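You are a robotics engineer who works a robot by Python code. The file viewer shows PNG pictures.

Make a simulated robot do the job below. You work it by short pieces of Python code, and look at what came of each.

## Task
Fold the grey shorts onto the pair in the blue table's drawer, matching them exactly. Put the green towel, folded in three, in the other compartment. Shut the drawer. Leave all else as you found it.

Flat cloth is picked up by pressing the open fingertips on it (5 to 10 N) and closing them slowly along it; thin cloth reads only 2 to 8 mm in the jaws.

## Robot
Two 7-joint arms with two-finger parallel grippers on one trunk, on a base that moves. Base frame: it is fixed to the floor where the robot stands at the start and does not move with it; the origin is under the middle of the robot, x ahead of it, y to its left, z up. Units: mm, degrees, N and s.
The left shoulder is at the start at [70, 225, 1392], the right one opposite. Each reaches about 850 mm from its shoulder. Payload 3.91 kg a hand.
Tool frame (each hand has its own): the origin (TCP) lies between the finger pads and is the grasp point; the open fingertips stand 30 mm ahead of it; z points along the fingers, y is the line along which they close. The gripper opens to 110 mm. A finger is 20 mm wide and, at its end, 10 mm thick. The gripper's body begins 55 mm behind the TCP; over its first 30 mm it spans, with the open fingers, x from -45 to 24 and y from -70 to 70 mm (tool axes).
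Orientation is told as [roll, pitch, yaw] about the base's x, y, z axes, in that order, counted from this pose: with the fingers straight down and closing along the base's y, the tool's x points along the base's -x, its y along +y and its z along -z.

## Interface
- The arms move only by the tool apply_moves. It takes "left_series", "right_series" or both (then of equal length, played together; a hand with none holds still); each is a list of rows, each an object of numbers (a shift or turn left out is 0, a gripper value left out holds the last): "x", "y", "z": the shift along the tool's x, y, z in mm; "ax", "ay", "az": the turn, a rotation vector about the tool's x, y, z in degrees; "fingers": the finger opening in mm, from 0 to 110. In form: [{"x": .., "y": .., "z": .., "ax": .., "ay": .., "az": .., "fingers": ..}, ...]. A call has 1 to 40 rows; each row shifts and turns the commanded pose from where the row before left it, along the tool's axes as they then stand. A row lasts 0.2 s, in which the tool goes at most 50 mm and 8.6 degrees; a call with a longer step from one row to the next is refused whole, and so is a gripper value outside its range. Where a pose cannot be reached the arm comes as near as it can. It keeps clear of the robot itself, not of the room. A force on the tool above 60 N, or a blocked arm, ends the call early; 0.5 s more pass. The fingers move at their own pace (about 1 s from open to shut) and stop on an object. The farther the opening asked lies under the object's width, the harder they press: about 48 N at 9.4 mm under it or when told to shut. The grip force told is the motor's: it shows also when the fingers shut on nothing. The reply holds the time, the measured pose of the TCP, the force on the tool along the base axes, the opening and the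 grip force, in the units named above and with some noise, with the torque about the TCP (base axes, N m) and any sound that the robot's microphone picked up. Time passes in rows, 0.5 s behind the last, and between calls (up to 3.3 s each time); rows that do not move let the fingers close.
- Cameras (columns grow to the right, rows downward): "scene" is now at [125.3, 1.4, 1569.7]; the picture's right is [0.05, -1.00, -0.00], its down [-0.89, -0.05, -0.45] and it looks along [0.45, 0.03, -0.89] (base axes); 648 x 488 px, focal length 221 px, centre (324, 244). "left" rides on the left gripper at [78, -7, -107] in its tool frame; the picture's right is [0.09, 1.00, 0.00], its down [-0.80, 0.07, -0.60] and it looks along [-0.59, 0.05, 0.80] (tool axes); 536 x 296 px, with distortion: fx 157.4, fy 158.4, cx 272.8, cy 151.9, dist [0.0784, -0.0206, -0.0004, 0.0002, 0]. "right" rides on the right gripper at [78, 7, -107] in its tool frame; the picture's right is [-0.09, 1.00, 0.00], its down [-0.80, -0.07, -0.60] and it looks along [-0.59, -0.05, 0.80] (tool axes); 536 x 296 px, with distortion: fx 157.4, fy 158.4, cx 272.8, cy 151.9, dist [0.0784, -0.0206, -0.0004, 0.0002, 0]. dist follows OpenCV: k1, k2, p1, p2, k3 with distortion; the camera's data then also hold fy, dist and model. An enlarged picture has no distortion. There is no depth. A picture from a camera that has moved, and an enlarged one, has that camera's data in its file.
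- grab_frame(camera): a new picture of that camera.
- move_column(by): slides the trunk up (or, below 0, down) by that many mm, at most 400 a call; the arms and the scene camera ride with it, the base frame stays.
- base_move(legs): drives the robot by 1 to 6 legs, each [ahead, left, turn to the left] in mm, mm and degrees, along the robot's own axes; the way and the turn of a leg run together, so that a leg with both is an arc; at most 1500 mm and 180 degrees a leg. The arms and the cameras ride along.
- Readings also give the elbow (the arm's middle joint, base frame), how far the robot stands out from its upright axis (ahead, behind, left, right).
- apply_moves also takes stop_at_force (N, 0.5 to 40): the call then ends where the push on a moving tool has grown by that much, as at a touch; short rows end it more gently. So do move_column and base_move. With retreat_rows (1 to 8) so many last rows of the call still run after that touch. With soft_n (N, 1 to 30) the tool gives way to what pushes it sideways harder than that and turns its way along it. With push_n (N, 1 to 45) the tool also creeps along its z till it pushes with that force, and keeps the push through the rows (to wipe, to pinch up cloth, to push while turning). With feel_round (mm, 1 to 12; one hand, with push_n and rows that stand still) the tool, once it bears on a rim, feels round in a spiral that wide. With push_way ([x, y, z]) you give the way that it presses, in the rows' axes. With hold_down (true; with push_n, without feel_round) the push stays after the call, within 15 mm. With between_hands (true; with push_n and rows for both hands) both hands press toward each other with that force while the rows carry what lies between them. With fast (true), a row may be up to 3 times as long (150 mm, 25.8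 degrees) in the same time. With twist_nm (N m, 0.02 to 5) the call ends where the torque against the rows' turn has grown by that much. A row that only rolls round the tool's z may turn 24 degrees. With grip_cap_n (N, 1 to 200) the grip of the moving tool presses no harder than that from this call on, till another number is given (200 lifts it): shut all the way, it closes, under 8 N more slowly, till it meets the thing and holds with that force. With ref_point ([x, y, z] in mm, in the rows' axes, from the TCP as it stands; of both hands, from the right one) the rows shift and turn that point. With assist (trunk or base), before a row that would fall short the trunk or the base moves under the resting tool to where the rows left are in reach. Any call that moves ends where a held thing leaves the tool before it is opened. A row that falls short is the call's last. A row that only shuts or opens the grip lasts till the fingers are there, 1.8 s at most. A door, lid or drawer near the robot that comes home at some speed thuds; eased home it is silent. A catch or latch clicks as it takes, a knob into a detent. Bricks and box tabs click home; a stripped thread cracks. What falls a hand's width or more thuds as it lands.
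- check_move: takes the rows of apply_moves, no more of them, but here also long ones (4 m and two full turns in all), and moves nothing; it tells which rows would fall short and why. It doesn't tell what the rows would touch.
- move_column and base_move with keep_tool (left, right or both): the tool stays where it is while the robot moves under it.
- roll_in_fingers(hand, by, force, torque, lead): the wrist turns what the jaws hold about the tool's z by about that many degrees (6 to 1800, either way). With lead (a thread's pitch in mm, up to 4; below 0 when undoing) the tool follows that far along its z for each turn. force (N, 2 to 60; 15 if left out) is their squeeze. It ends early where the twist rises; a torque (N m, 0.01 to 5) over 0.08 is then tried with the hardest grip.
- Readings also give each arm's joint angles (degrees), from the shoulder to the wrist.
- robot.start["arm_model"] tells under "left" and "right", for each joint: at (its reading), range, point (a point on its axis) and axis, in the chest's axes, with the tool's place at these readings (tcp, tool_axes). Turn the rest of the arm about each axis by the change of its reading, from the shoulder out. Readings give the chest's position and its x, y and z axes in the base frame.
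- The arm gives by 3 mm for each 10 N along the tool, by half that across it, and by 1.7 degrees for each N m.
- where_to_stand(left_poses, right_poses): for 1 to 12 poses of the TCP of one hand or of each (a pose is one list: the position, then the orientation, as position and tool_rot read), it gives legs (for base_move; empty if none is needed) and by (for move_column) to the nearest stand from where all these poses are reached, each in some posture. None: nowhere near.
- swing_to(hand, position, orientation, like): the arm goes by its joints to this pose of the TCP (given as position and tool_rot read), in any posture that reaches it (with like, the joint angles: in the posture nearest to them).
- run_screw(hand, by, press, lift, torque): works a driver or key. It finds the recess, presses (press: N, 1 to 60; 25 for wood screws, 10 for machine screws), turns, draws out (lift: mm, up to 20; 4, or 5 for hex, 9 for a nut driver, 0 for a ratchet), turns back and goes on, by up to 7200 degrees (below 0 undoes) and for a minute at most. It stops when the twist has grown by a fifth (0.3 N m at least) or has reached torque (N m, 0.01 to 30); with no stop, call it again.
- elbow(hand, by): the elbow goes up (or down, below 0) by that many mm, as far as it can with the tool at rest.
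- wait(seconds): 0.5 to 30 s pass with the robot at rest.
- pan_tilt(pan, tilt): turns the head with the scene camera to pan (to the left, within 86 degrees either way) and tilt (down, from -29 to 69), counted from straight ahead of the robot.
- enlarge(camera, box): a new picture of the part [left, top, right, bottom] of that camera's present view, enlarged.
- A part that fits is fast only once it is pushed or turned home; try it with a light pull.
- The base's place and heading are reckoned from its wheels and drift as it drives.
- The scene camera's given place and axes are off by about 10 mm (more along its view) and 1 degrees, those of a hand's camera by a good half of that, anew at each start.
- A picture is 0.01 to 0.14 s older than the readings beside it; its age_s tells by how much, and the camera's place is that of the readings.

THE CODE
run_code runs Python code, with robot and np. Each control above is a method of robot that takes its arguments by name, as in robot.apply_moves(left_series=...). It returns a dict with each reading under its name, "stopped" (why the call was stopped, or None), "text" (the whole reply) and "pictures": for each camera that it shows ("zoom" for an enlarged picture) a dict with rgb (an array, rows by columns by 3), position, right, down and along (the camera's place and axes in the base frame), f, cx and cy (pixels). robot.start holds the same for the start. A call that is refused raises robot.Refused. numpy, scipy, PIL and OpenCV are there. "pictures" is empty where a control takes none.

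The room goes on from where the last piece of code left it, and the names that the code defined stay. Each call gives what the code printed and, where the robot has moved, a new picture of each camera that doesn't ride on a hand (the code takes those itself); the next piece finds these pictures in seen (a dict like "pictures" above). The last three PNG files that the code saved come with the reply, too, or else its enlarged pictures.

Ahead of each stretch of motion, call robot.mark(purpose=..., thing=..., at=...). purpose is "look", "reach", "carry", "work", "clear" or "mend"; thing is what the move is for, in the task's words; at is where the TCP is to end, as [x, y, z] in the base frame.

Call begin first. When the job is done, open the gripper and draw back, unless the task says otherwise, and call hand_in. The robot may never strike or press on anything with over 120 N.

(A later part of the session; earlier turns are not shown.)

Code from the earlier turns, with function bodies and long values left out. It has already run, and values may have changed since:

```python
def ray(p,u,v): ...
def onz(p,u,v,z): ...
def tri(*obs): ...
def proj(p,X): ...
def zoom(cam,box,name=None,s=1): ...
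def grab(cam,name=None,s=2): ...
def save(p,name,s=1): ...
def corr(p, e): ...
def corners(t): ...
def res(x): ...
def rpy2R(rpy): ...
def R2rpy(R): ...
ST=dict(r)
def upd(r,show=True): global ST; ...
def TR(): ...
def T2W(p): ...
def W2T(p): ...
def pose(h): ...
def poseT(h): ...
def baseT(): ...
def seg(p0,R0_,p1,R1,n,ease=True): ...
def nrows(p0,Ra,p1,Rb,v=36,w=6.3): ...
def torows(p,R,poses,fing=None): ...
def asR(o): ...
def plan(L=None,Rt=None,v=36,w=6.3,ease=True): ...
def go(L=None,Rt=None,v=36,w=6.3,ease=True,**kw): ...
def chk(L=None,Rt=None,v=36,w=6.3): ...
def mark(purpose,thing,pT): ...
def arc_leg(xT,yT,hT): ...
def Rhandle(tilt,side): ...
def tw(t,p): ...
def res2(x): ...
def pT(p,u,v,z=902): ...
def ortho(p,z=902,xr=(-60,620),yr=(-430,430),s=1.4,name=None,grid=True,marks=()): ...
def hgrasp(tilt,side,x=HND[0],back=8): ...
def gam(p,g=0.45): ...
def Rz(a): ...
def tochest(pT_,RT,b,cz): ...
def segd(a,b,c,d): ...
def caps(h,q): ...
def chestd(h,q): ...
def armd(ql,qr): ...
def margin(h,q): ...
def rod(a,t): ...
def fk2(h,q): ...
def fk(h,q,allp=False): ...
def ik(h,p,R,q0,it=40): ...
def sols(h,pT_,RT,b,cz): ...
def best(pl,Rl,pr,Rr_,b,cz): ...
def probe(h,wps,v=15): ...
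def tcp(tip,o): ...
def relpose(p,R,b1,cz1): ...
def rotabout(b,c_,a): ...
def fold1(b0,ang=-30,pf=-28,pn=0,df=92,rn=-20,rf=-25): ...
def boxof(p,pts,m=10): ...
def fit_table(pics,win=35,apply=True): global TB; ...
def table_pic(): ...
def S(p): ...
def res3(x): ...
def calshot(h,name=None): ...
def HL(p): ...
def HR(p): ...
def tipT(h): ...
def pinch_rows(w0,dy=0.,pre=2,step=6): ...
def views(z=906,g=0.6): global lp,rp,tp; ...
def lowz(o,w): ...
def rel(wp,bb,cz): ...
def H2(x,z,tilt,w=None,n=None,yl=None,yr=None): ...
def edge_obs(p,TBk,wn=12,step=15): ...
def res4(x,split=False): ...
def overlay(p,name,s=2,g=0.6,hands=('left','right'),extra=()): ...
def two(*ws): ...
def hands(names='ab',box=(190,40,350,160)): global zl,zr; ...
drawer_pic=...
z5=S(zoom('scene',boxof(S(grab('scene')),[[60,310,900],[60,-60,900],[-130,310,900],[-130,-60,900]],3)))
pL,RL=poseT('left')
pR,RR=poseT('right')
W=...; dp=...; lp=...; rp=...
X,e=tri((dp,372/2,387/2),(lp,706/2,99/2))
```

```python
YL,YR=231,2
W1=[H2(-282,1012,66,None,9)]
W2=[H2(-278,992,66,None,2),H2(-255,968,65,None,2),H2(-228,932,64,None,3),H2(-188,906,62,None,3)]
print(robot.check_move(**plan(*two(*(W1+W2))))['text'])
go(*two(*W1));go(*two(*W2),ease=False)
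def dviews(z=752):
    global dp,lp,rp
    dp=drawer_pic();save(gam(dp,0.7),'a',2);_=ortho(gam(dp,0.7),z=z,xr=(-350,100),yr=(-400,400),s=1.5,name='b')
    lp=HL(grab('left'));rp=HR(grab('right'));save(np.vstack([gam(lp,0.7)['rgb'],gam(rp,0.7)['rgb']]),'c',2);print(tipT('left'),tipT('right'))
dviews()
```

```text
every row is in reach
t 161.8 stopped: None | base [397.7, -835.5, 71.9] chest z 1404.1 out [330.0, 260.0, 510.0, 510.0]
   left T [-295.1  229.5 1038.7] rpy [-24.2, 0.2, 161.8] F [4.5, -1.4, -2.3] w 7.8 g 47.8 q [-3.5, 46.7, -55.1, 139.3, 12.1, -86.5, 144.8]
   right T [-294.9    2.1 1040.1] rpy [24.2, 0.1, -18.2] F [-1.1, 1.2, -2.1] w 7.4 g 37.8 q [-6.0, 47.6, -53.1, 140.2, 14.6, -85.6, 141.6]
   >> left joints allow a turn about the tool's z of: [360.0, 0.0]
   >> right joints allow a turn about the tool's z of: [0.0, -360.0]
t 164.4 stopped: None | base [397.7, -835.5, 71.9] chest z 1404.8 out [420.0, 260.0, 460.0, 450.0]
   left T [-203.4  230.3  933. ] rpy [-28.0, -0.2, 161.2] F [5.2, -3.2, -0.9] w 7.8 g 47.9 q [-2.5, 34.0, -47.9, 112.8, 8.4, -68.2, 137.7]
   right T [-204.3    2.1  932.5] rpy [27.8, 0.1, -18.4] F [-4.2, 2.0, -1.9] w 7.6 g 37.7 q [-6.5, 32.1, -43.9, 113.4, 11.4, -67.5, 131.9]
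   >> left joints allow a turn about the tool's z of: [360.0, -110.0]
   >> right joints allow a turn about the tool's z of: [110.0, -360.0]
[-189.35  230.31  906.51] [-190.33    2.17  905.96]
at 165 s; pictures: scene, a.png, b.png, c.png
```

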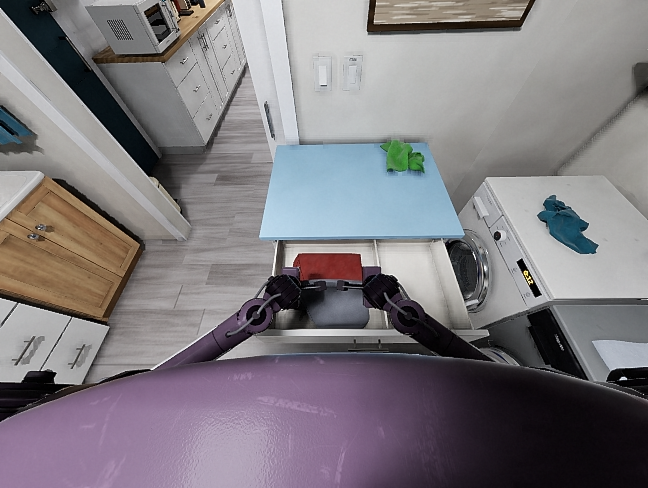

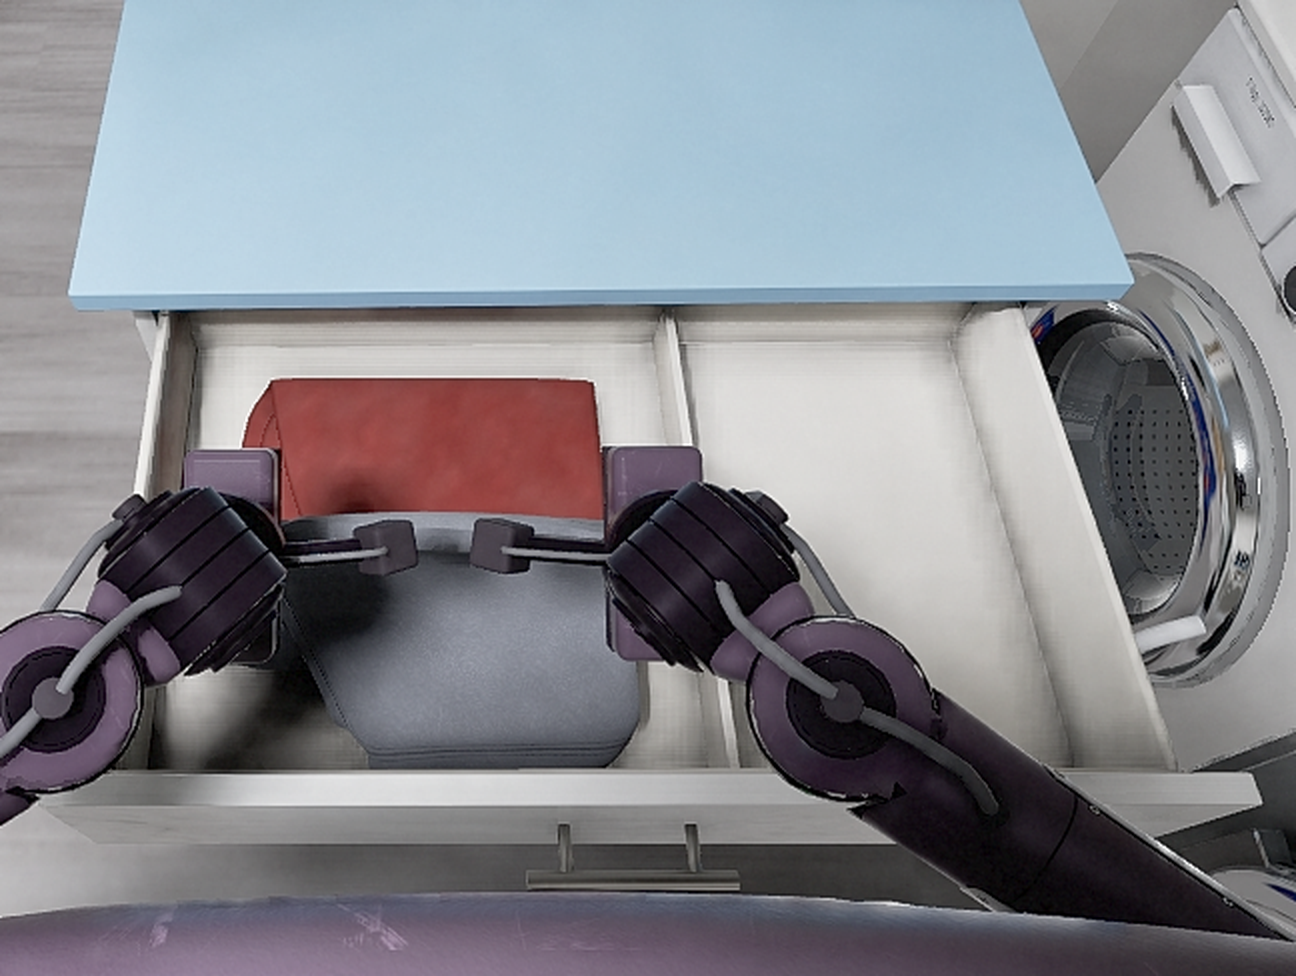

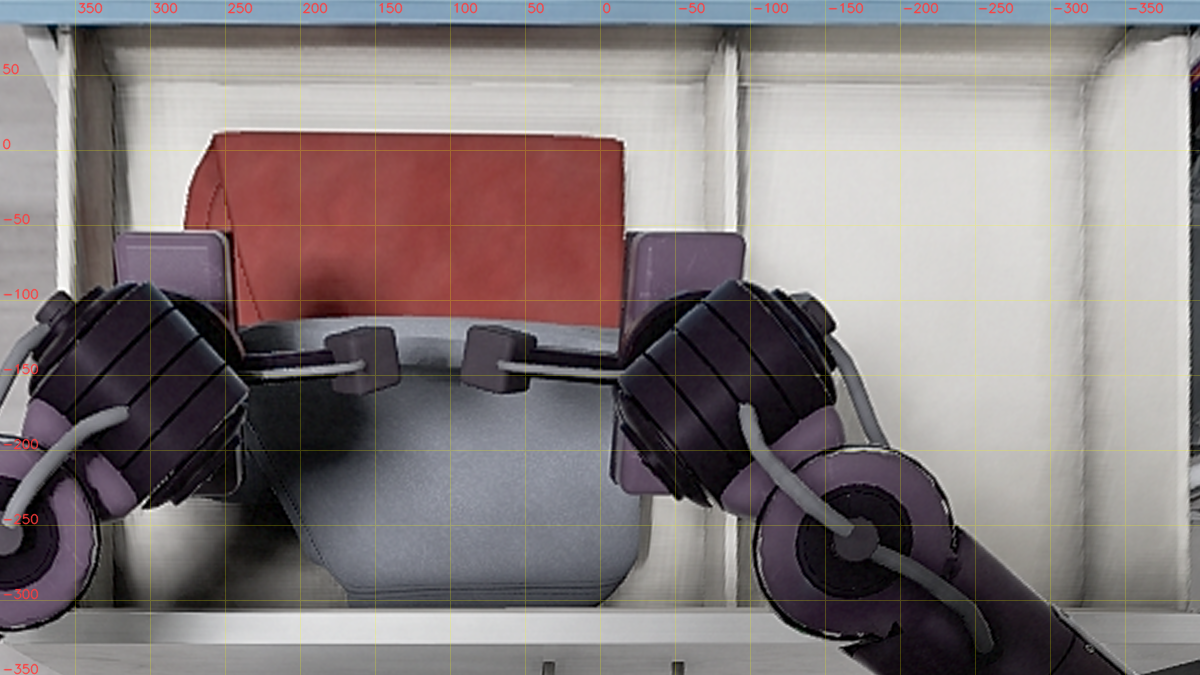

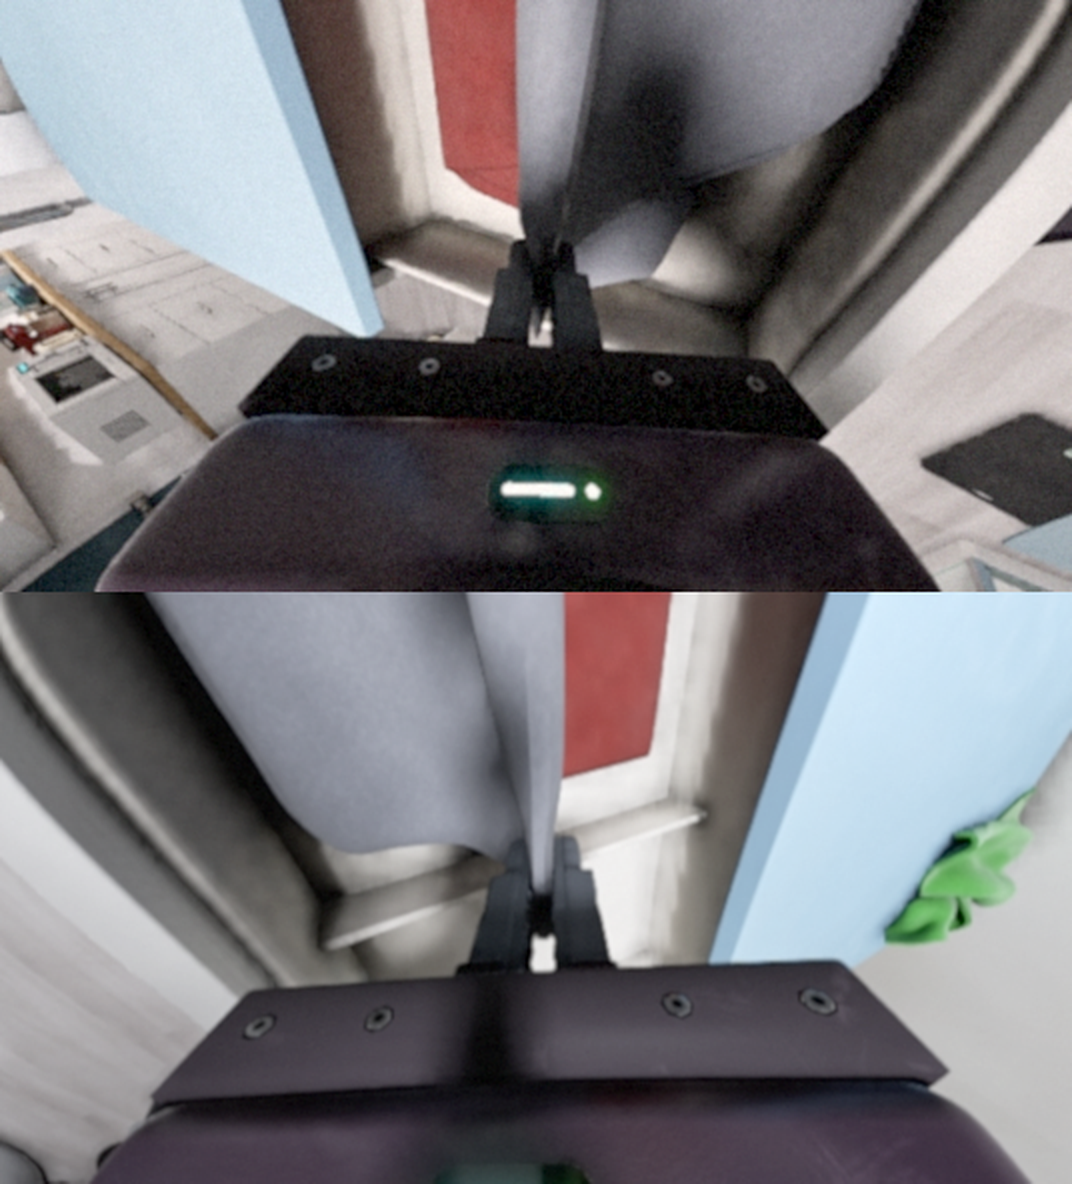

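```python
print('hem corner',pT(lp,655/2,275/2,742),pT(lp,700/2,185/2,745))
zl=HL(zoom('left',[300,0,480,150]));zr=HR(zoom('right',[60,30,270,170]))
save(gam(zl,0.5),'a',2);save(gam(zr,0.6),'b',2)
z6=S(zoom('scene',[290,290,385,335]));save(gam(z6,0.55),'c',2)
```

```text
hem corner [-234.18  312.13  742.  ] [-244.06  226.24  745.  ]
at 165 s; pictures: a.png, b.png, c.png
```

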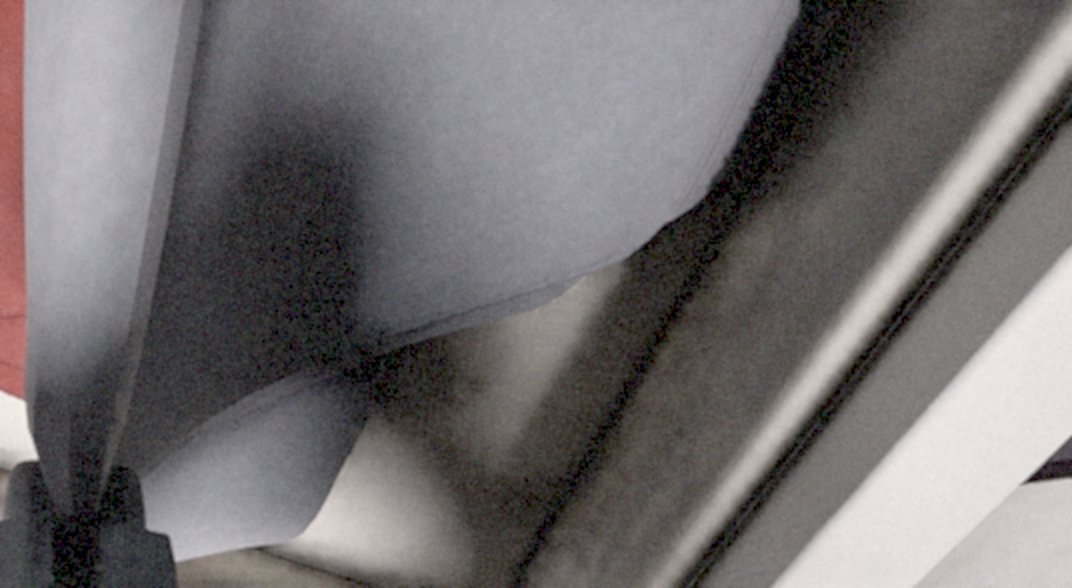

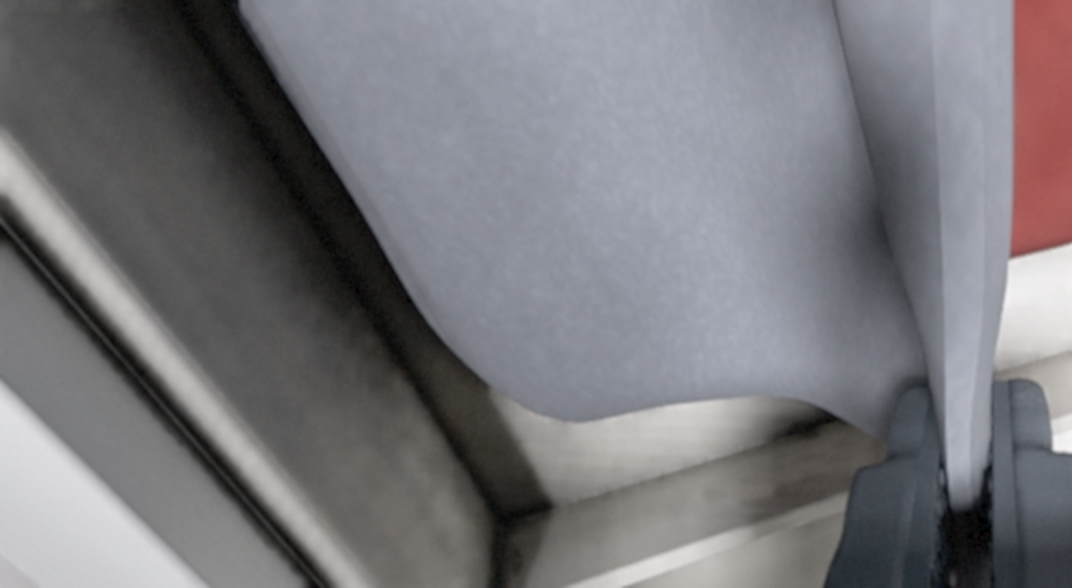

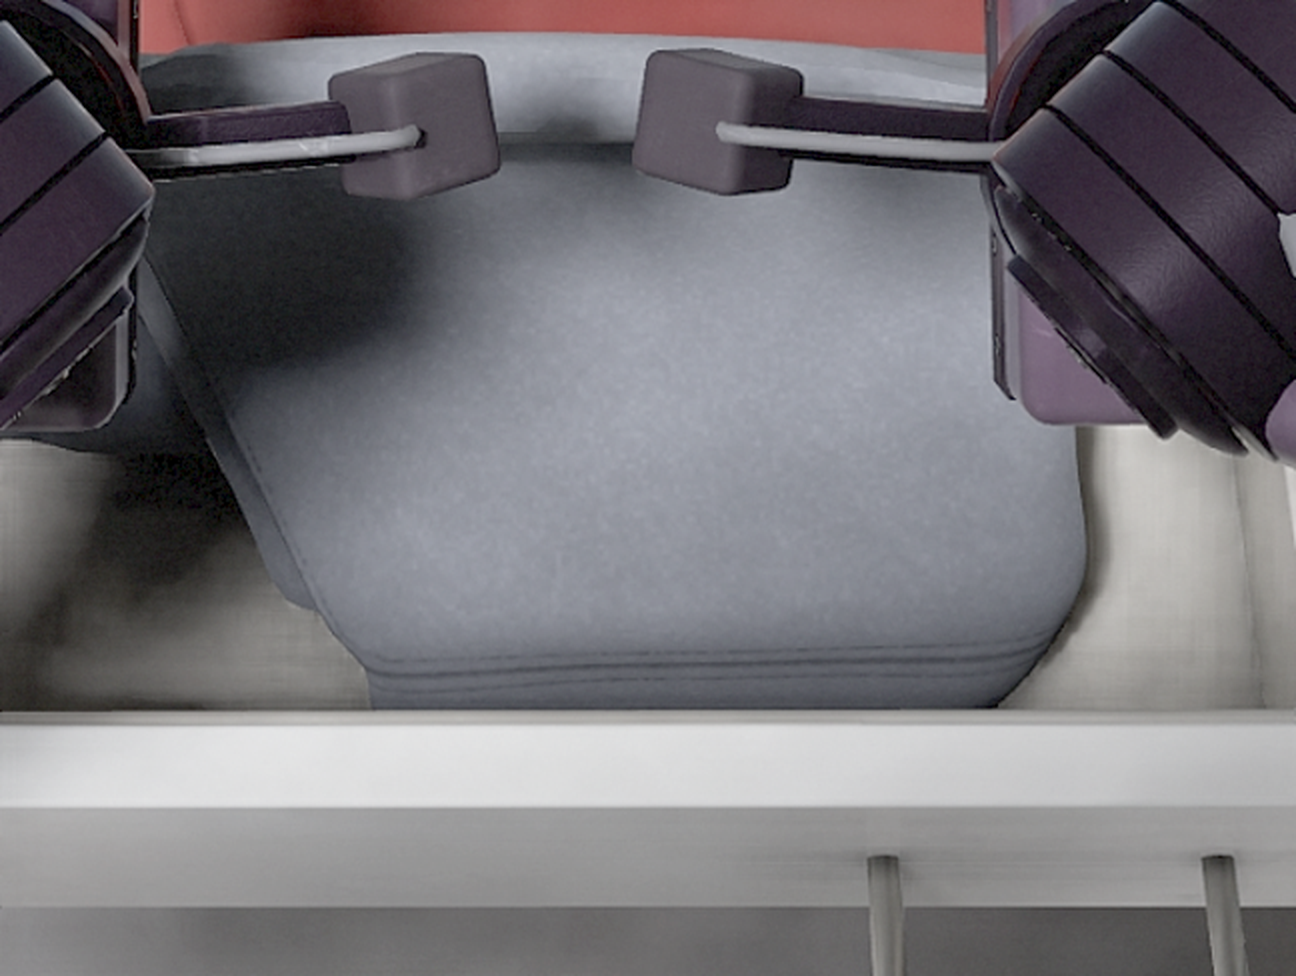

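```python
go(*two(H2(-150,912,61,None,3),H2(-112,902,60,None,3)),ease=False);dviews()
z6=S(zoom('scene',[275,270,385,335]));save(gam(z6,0.55),'b',2)
```

```text
t 166.6 stopped: None | base [397.7, -835.5, 71.9] chest z 1404.9 out [500.0, 260.0, 420.0, 410.0]
   left T [-126.1  231.2  927.3] rpy [-29.8, 0.1, 161.8] F [5.6, -4.2, -1.6] w 8.0 g 48.4 q [3.2, 25.0, -39.9, 101.3, -0.1, -65.3, 136.1]
   right T [-125.8    2.8  927.4] rpy [29.7, 0.0, -18.2] F [-4.0, 2.6, 0.1] w 7.6 g 38.0 q [0.4, 23.2, -36.6, 101.8, 2.4, -65.0, 130.2]
   >> left joints allow a turn about the tool's z of: [360.0, -100.0]
   >> right joints allow a turn about the tool's z of: [100.0, -360.0]
[-111.17  231.22  901.27] [-110.97    2.82  901.34]
at 167 s; pictures: scene, a.png, c.png, b.png
```

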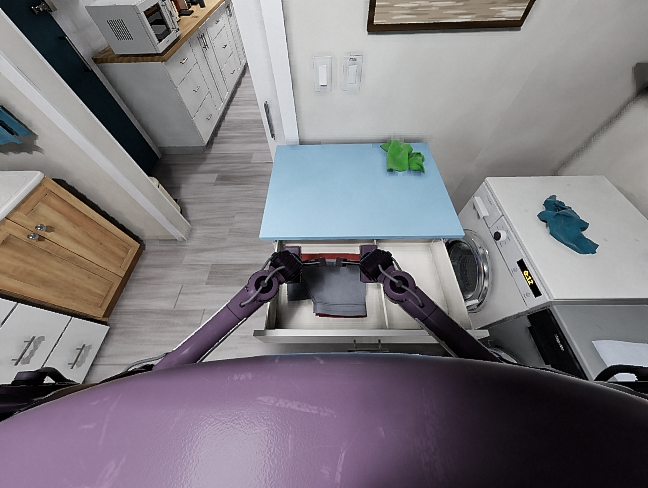

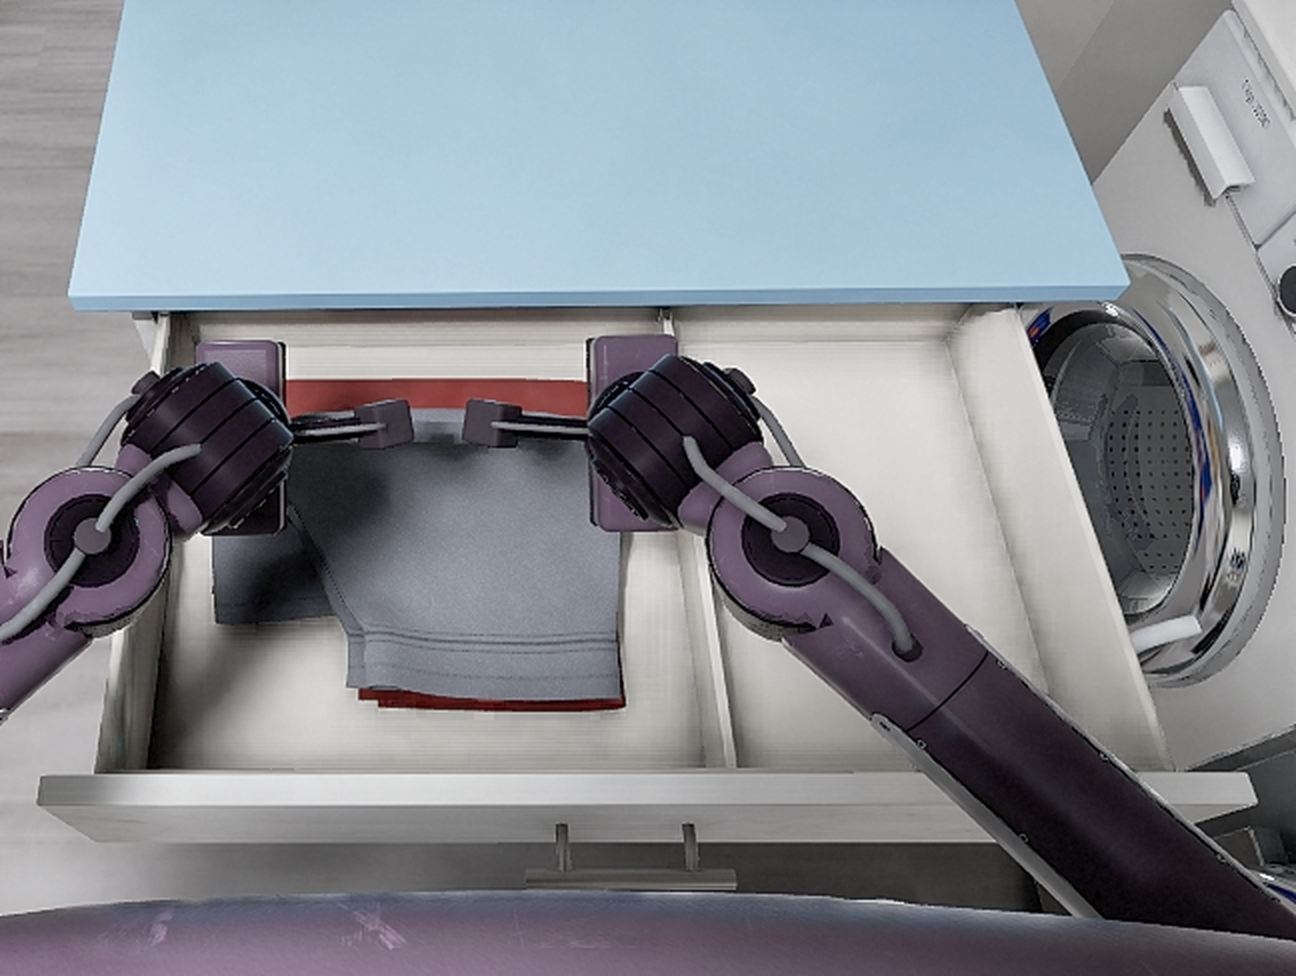

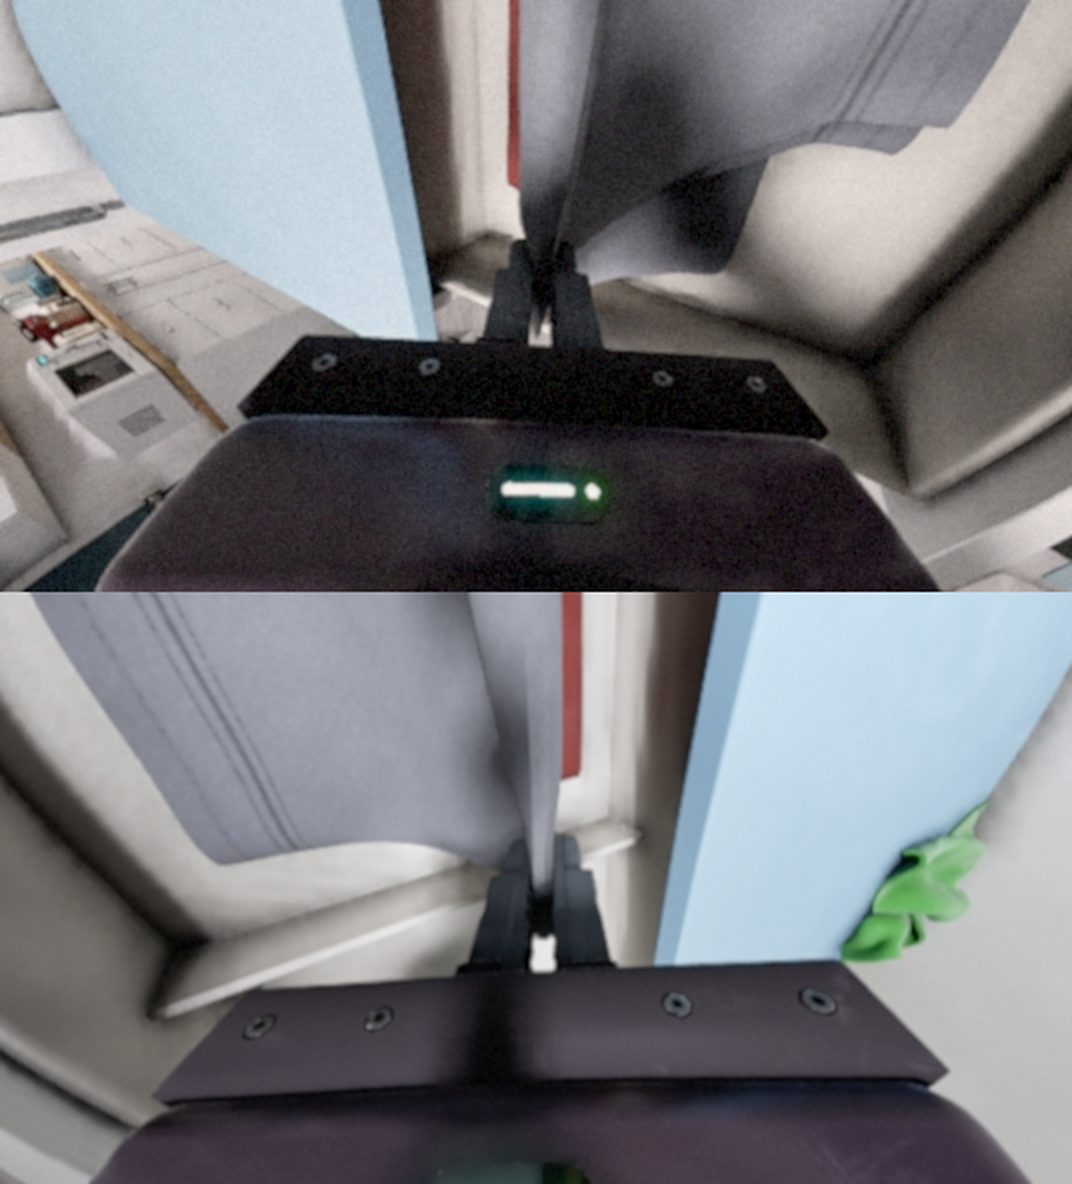

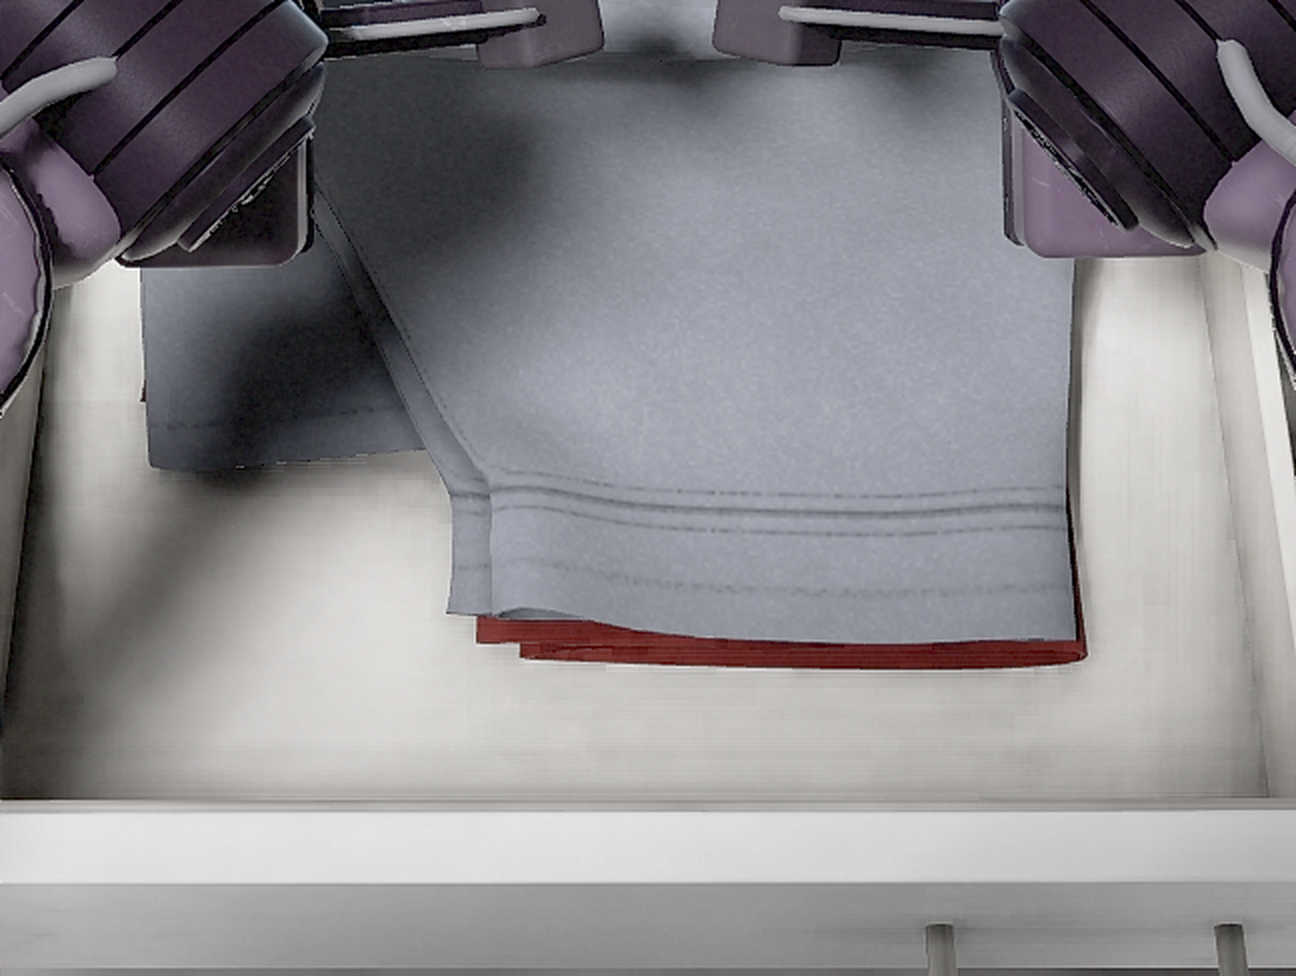

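```python
dviews()
print(baseT(),ST['chest position'])
```

```text
[-111.17  231.22  901.27] [-110.97    2.82  901.34]
[-601.75  118.72    0.25] [399.2, -829.7, 1404.9]
at 167 s; pictures: a.png, b.png, c.png
```

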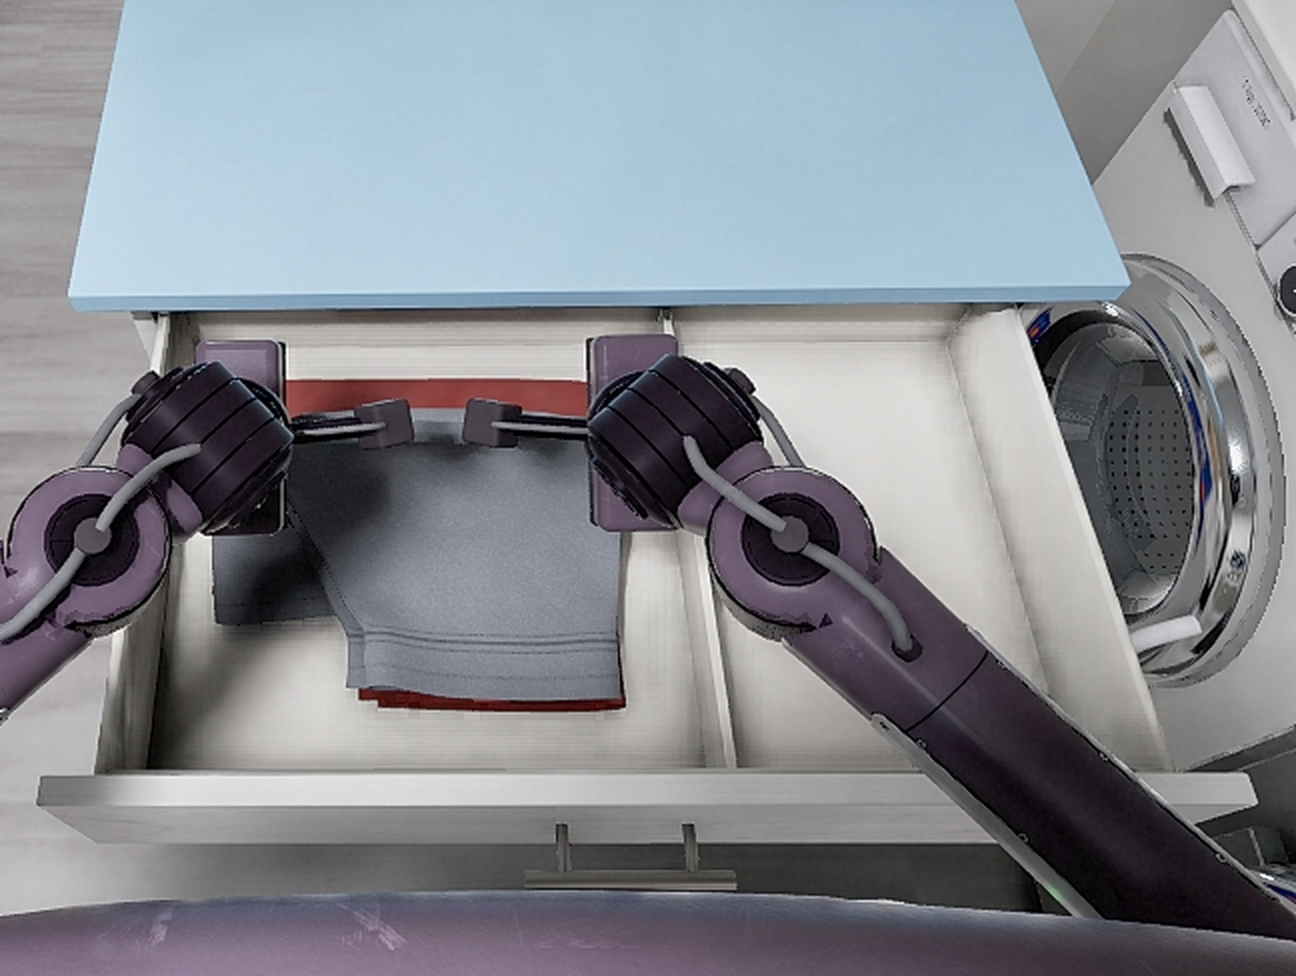

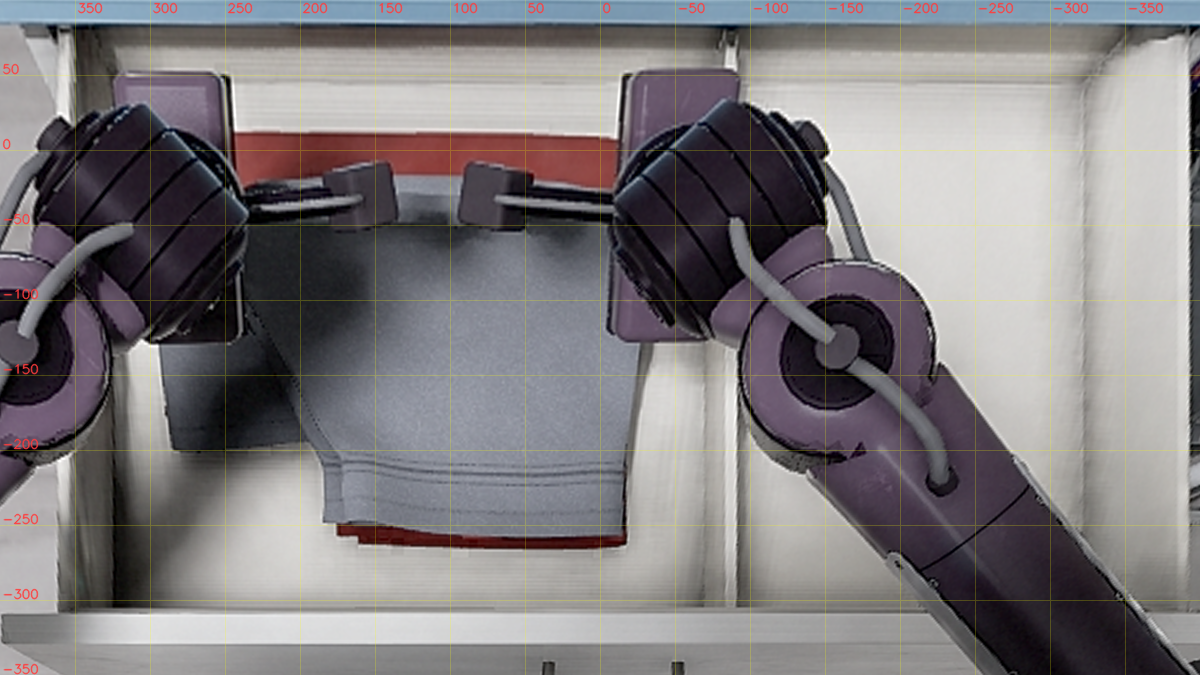

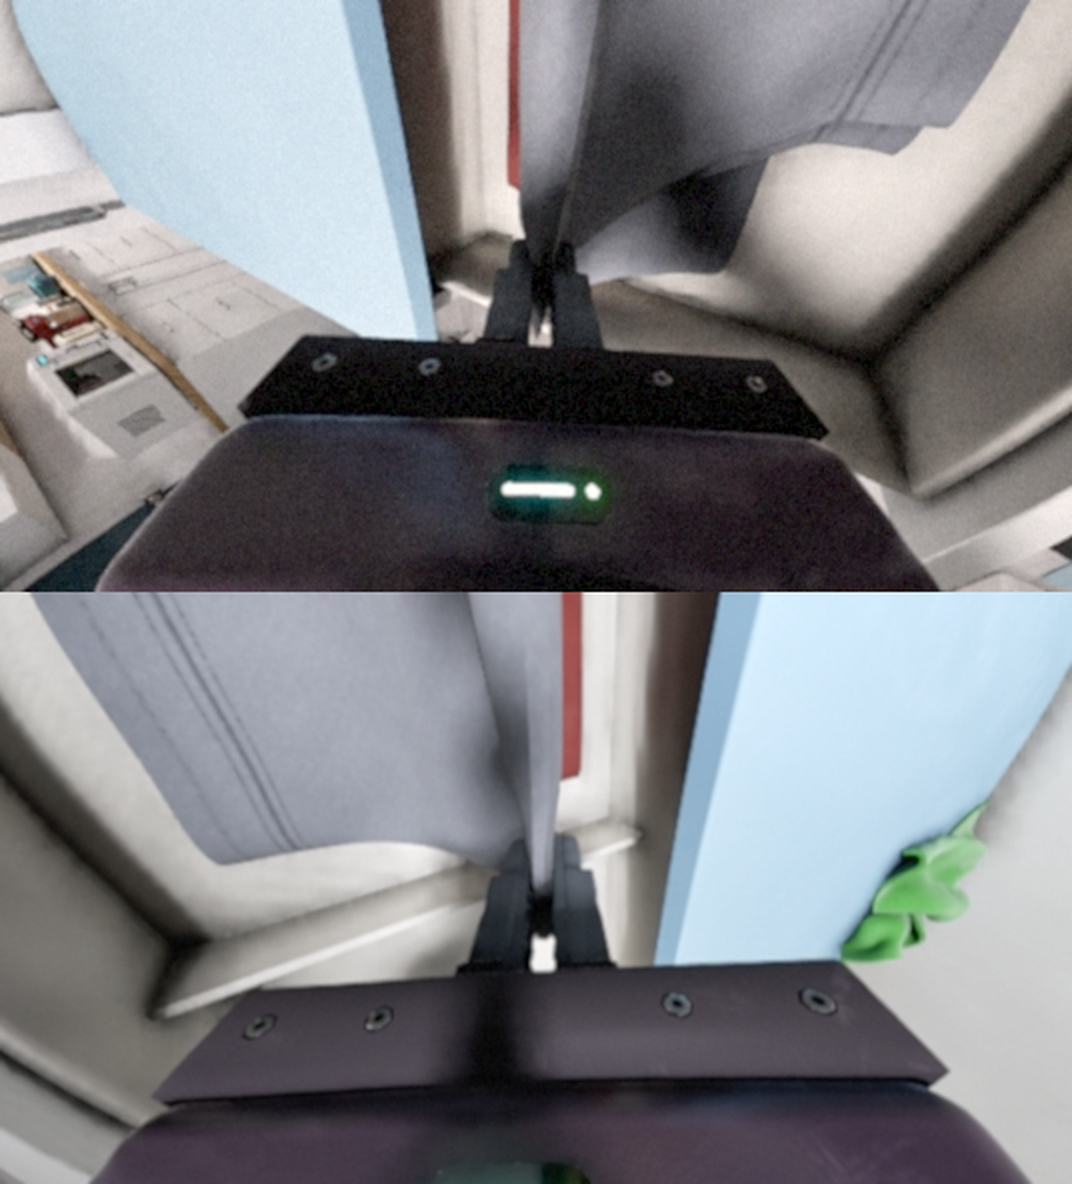

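```python
for nm,o in dict(hem=[(dp,216/2,624/2),(lp,725/2,271/2)],waistL=[(dp,346/2,687/2),(lp,948/2,127/2)],waistR=[(dp,620/2,698/2),(rp,222/2,(863-592)/2)]).items():
    x,e=tri(*o);print(nm,W2T(x).round(1),e)
zl=HL(zoom('left',(230,0,530,170),'a',2));save(gam(zl,0.6),'a',2)
zr=HR(zoom('right',(20,0,320,170),'b',2));save(gam(zr,0.6),'b',2)
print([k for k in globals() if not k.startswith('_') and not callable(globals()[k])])
```

```text
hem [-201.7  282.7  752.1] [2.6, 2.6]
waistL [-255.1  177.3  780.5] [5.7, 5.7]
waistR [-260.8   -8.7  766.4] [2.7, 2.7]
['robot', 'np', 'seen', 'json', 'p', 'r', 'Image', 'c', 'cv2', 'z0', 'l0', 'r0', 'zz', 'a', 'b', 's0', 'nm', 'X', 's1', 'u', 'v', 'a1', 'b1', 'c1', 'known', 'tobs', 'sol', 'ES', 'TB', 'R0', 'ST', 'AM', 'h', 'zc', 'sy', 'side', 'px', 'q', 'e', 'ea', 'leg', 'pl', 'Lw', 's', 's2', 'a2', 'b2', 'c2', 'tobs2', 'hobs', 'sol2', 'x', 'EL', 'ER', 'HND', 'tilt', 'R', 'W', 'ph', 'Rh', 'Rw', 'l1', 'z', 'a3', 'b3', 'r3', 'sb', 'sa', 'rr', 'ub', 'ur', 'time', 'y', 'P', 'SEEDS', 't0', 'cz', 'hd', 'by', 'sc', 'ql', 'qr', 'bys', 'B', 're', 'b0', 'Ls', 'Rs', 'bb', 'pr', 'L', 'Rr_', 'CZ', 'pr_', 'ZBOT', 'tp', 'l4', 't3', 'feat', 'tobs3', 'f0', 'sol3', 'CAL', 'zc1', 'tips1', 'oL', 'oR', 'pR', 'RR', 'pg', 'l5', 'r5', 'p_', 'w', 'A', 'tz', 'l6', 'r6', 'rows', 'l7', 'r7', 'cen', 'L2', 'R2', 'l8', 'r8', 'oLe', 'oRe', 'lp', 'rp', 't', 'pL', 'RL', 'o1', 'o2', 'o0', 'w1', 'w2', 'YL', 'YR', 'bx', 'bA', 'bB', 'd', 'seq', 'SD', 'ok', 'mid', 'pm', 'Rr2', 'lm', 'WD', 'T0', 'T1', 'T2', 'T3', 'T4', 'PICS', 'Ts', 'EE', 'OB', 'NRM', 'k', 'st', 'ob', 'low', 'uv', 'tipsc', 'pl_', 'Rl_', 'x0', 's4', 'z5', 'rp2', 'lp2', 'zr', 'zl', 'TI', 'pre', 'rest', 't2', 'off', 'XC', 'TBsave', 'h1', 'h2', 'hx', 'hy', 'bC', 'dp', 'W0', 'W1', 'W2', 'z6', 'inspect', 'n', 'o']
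at 167 s; pictures: a.png, b.png
```

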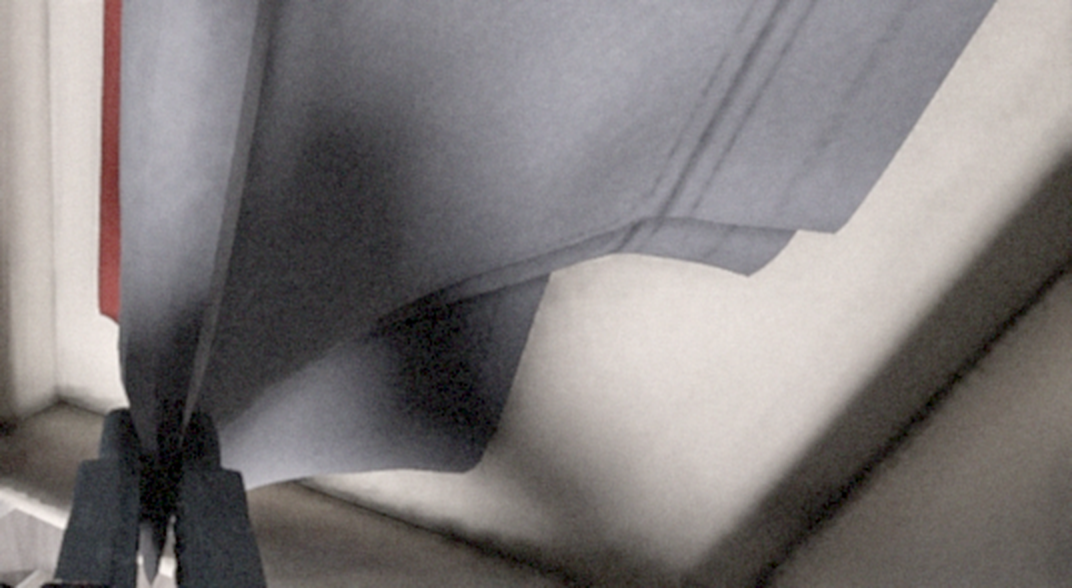

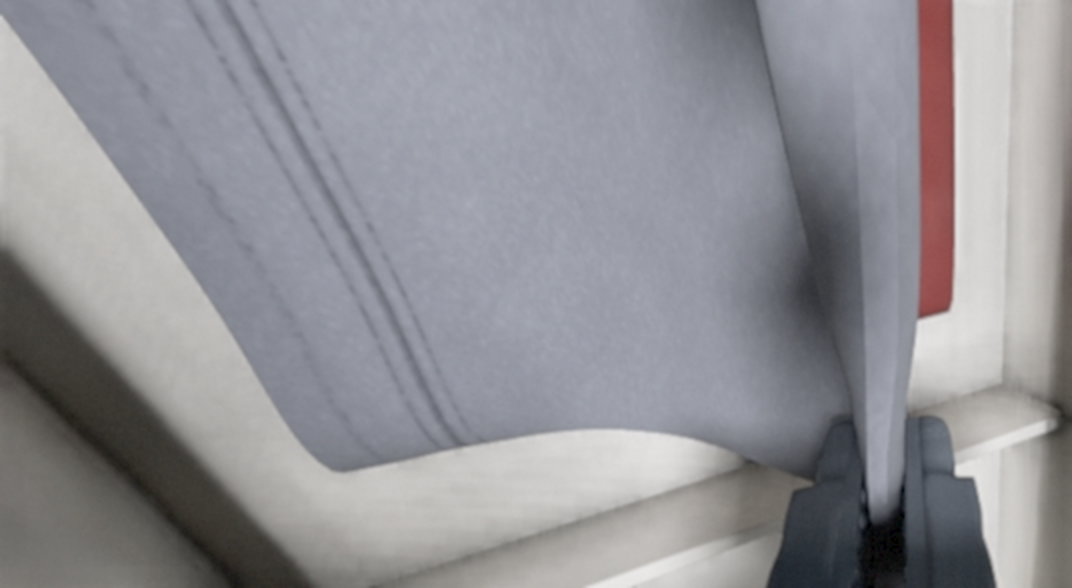

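```python
ws=[H2(-86,850,56),H2(-58,808,51),H2(-42,785,47)]
chk(*two(*ws))
chk(*two(*ws,H2(-20,772,43),H2(2,772,40)))
```

```text
5 rows: every row is in reach
7 rows: every row is in reach
at 167 s; pictures: scene
```

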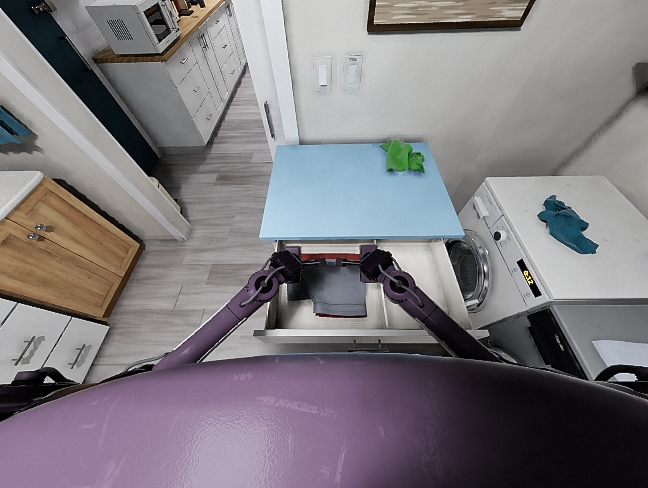

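```python
def links(h,wps,b=None,cz=None,q=None):
    b=baseT() if b is None else b;cz=ST['chest position'][2] if cz is None else cz
    q=np.array(ST[h+'_joint angles'] if q is None else q,float);out=[]
    for wp in wps:
        p,R=tochest(wp[0],wp[1],b,cz);q,e,ea=ik(h,p,R,q)
        cs=[(Rz(b[2])@(a+[3.2,0,cz])+[b[0],b[1],0],Rz(b[2])@(c_+[3.2,0,cz])+[b[0],b[1],0],r_) for a,c_,r_ in caps(h,q)]
        out.append((q,e,cs))
    return out
def boxd(cs,lo,hi):
    m=1e9
    for a,c_,r_ in cs:
        for t in np.linspace(0,1,25):
            x=a+(c_-a)*t;m=min(m,np.linalg.norm(np.maximum(np.maximum(np.array(lo)-x,x-np.array(hi)),0))-r_)
    return round(m)
L,Rr_=two(*ws,H2(-20,772,43),H2(2,772,40))
for h,W in(('left',L),('right',Rr_)):
    for q,e,cs in links(h,W):
        print(h,q.round(),round(e,1),'front',boxd(cs,(-348,-375,720),(-328,375,872)),'sideL',boxd(cs,(-330,328,720),(50,342,860)),'div',boxd(cs,(-330,-80,720),(50,-70,850)),'slab',boxd(cs,(0,-391,876),(587,391,900)))
    print([(a.round(),c_.round(),r_) for a,c_,r_ in cs])
```

```text
left [  9.  24. -48.  87.   6. -53. 137.] 0.2 front 118 sideL 73 div 226 slab 73
left [ 14.  20. -53.  73.  12. -41. 137.] 0.2 front 97 sideL 58 div 208 slab 52
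left [ 16.  16. -56.  62.  16. -33. 137.] 0.1 front 74 sideL 50 div 202 slab 42
left [ 19.  11. -57.  51.  19. -25. 138.] 0.1 front 66 sideL 49 div 200 slab 28
left [ 22.   8. -58.  43.  21. -20. 139.] 0.0 front 71 sideL 49 div 199 slab 11
[(array([-534.,  346., 1405.]), array([-412.,  371., 1132.]), 58), (array([-412.,  371., 1132.]), array([-231.,  250.,  946.]), 48), (array([-231.,  250.,  946.]), array([-167.,  231.,  913.]), 50), (array([-167.,  231.,  913.]), array([-90., 231., 849.]), 48), (array([-104.,  231.,  802.]), array([-46., 231., 871.]), 35), (array([-103.,  231.,  860.]), array([-103.,  151.,  860.]), 22), (array([-59., 231., 823.]), array([ -6., 231., 778.]), 20)]
right [  5.  22. -43.  88.   7. -52. 131.] 0.2 front 118 sideL 245 div 53 slab 73
right [ 10.  18. -47.  73.  13. -40. 131.] 0.2 front 95 sideL 230 div 37 slab 52
right [ 13.  15. -50.  63.  16. -32. 132.] 0.1 front 73 sideL 225 div 28 slab 42
right [ 16.  11. -51.  53.  19. -24. 132.] 0.1 front 65 sideL 224 div 24 slab 28
right [ 19.   8. -51.  45.  20. -18. 133.] 0.0 front 71 sideL 224 div 24 slab 11
[(array([-532., -104., 1406.]), array([-420., -129., 1128.]), 58), (array([-420., -129., 1128.]), array([-232.,  -14.,  946.]), 48), (array([-232.,  -14.,  946.]), array([-167.,    2.,  913.]), 50), (array([-167.,    2.,  913.]), array([-90.,   2., 849.]), 48), (array([-46.,   2., 871.]), array([-104.,    2.,  802.]), 35), (array([-103.,    2.,  860.]), array([-103.,   82.,  860.]), 22), (array([-59.,   2., 823.]), array([ -6.,   2., 778.]), 20)]
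at 167 s; pictures: none, as the robot has not moved
```

```python
mark('carry','grey shorts onto the pair in the drawer',H2(-44,788,47)[1][0])
go(*two(H2(-86,850,56,None,3),H2(-60,810,51,None,3),H2(-44,788,47,None,3)),ease=False)
dviews()
```

```text
t 169.6 stopped: None | base [397.7, -835.5, 71.9] chest z 1404.7 out [570.0, 260.0, 380.0, 370.0]
   left T [-63.8 230.8 810.5] rpy [-43.0, 0.1, 161.6] F [6.2, -3.4, -0.1] w 8.0 g 47.6 q [14.0, 16.8, -54.2, 65.5, 17.2, -33.7, 134.7]
   right T [-64.5   2.1 810.8] rpy [43.1, -0.1, -18.0] F [-4.3, 1.1, 0.0] w 7.4 g 38.2 q [11.0, 15.9, -49.0, 66.5, 17.3, -32.4, 129.7]
   >> left joints allow a turn about the tool's z of: [360.0, -80.0]
   >> right joints allow a turn about the tool's z of: [80.0, -360.0]
[-43.33 230.77 788.56] [-43.99   2.15 788.9 ]
at 170 s; pictures: scene, a.png, b.png, c.png
```

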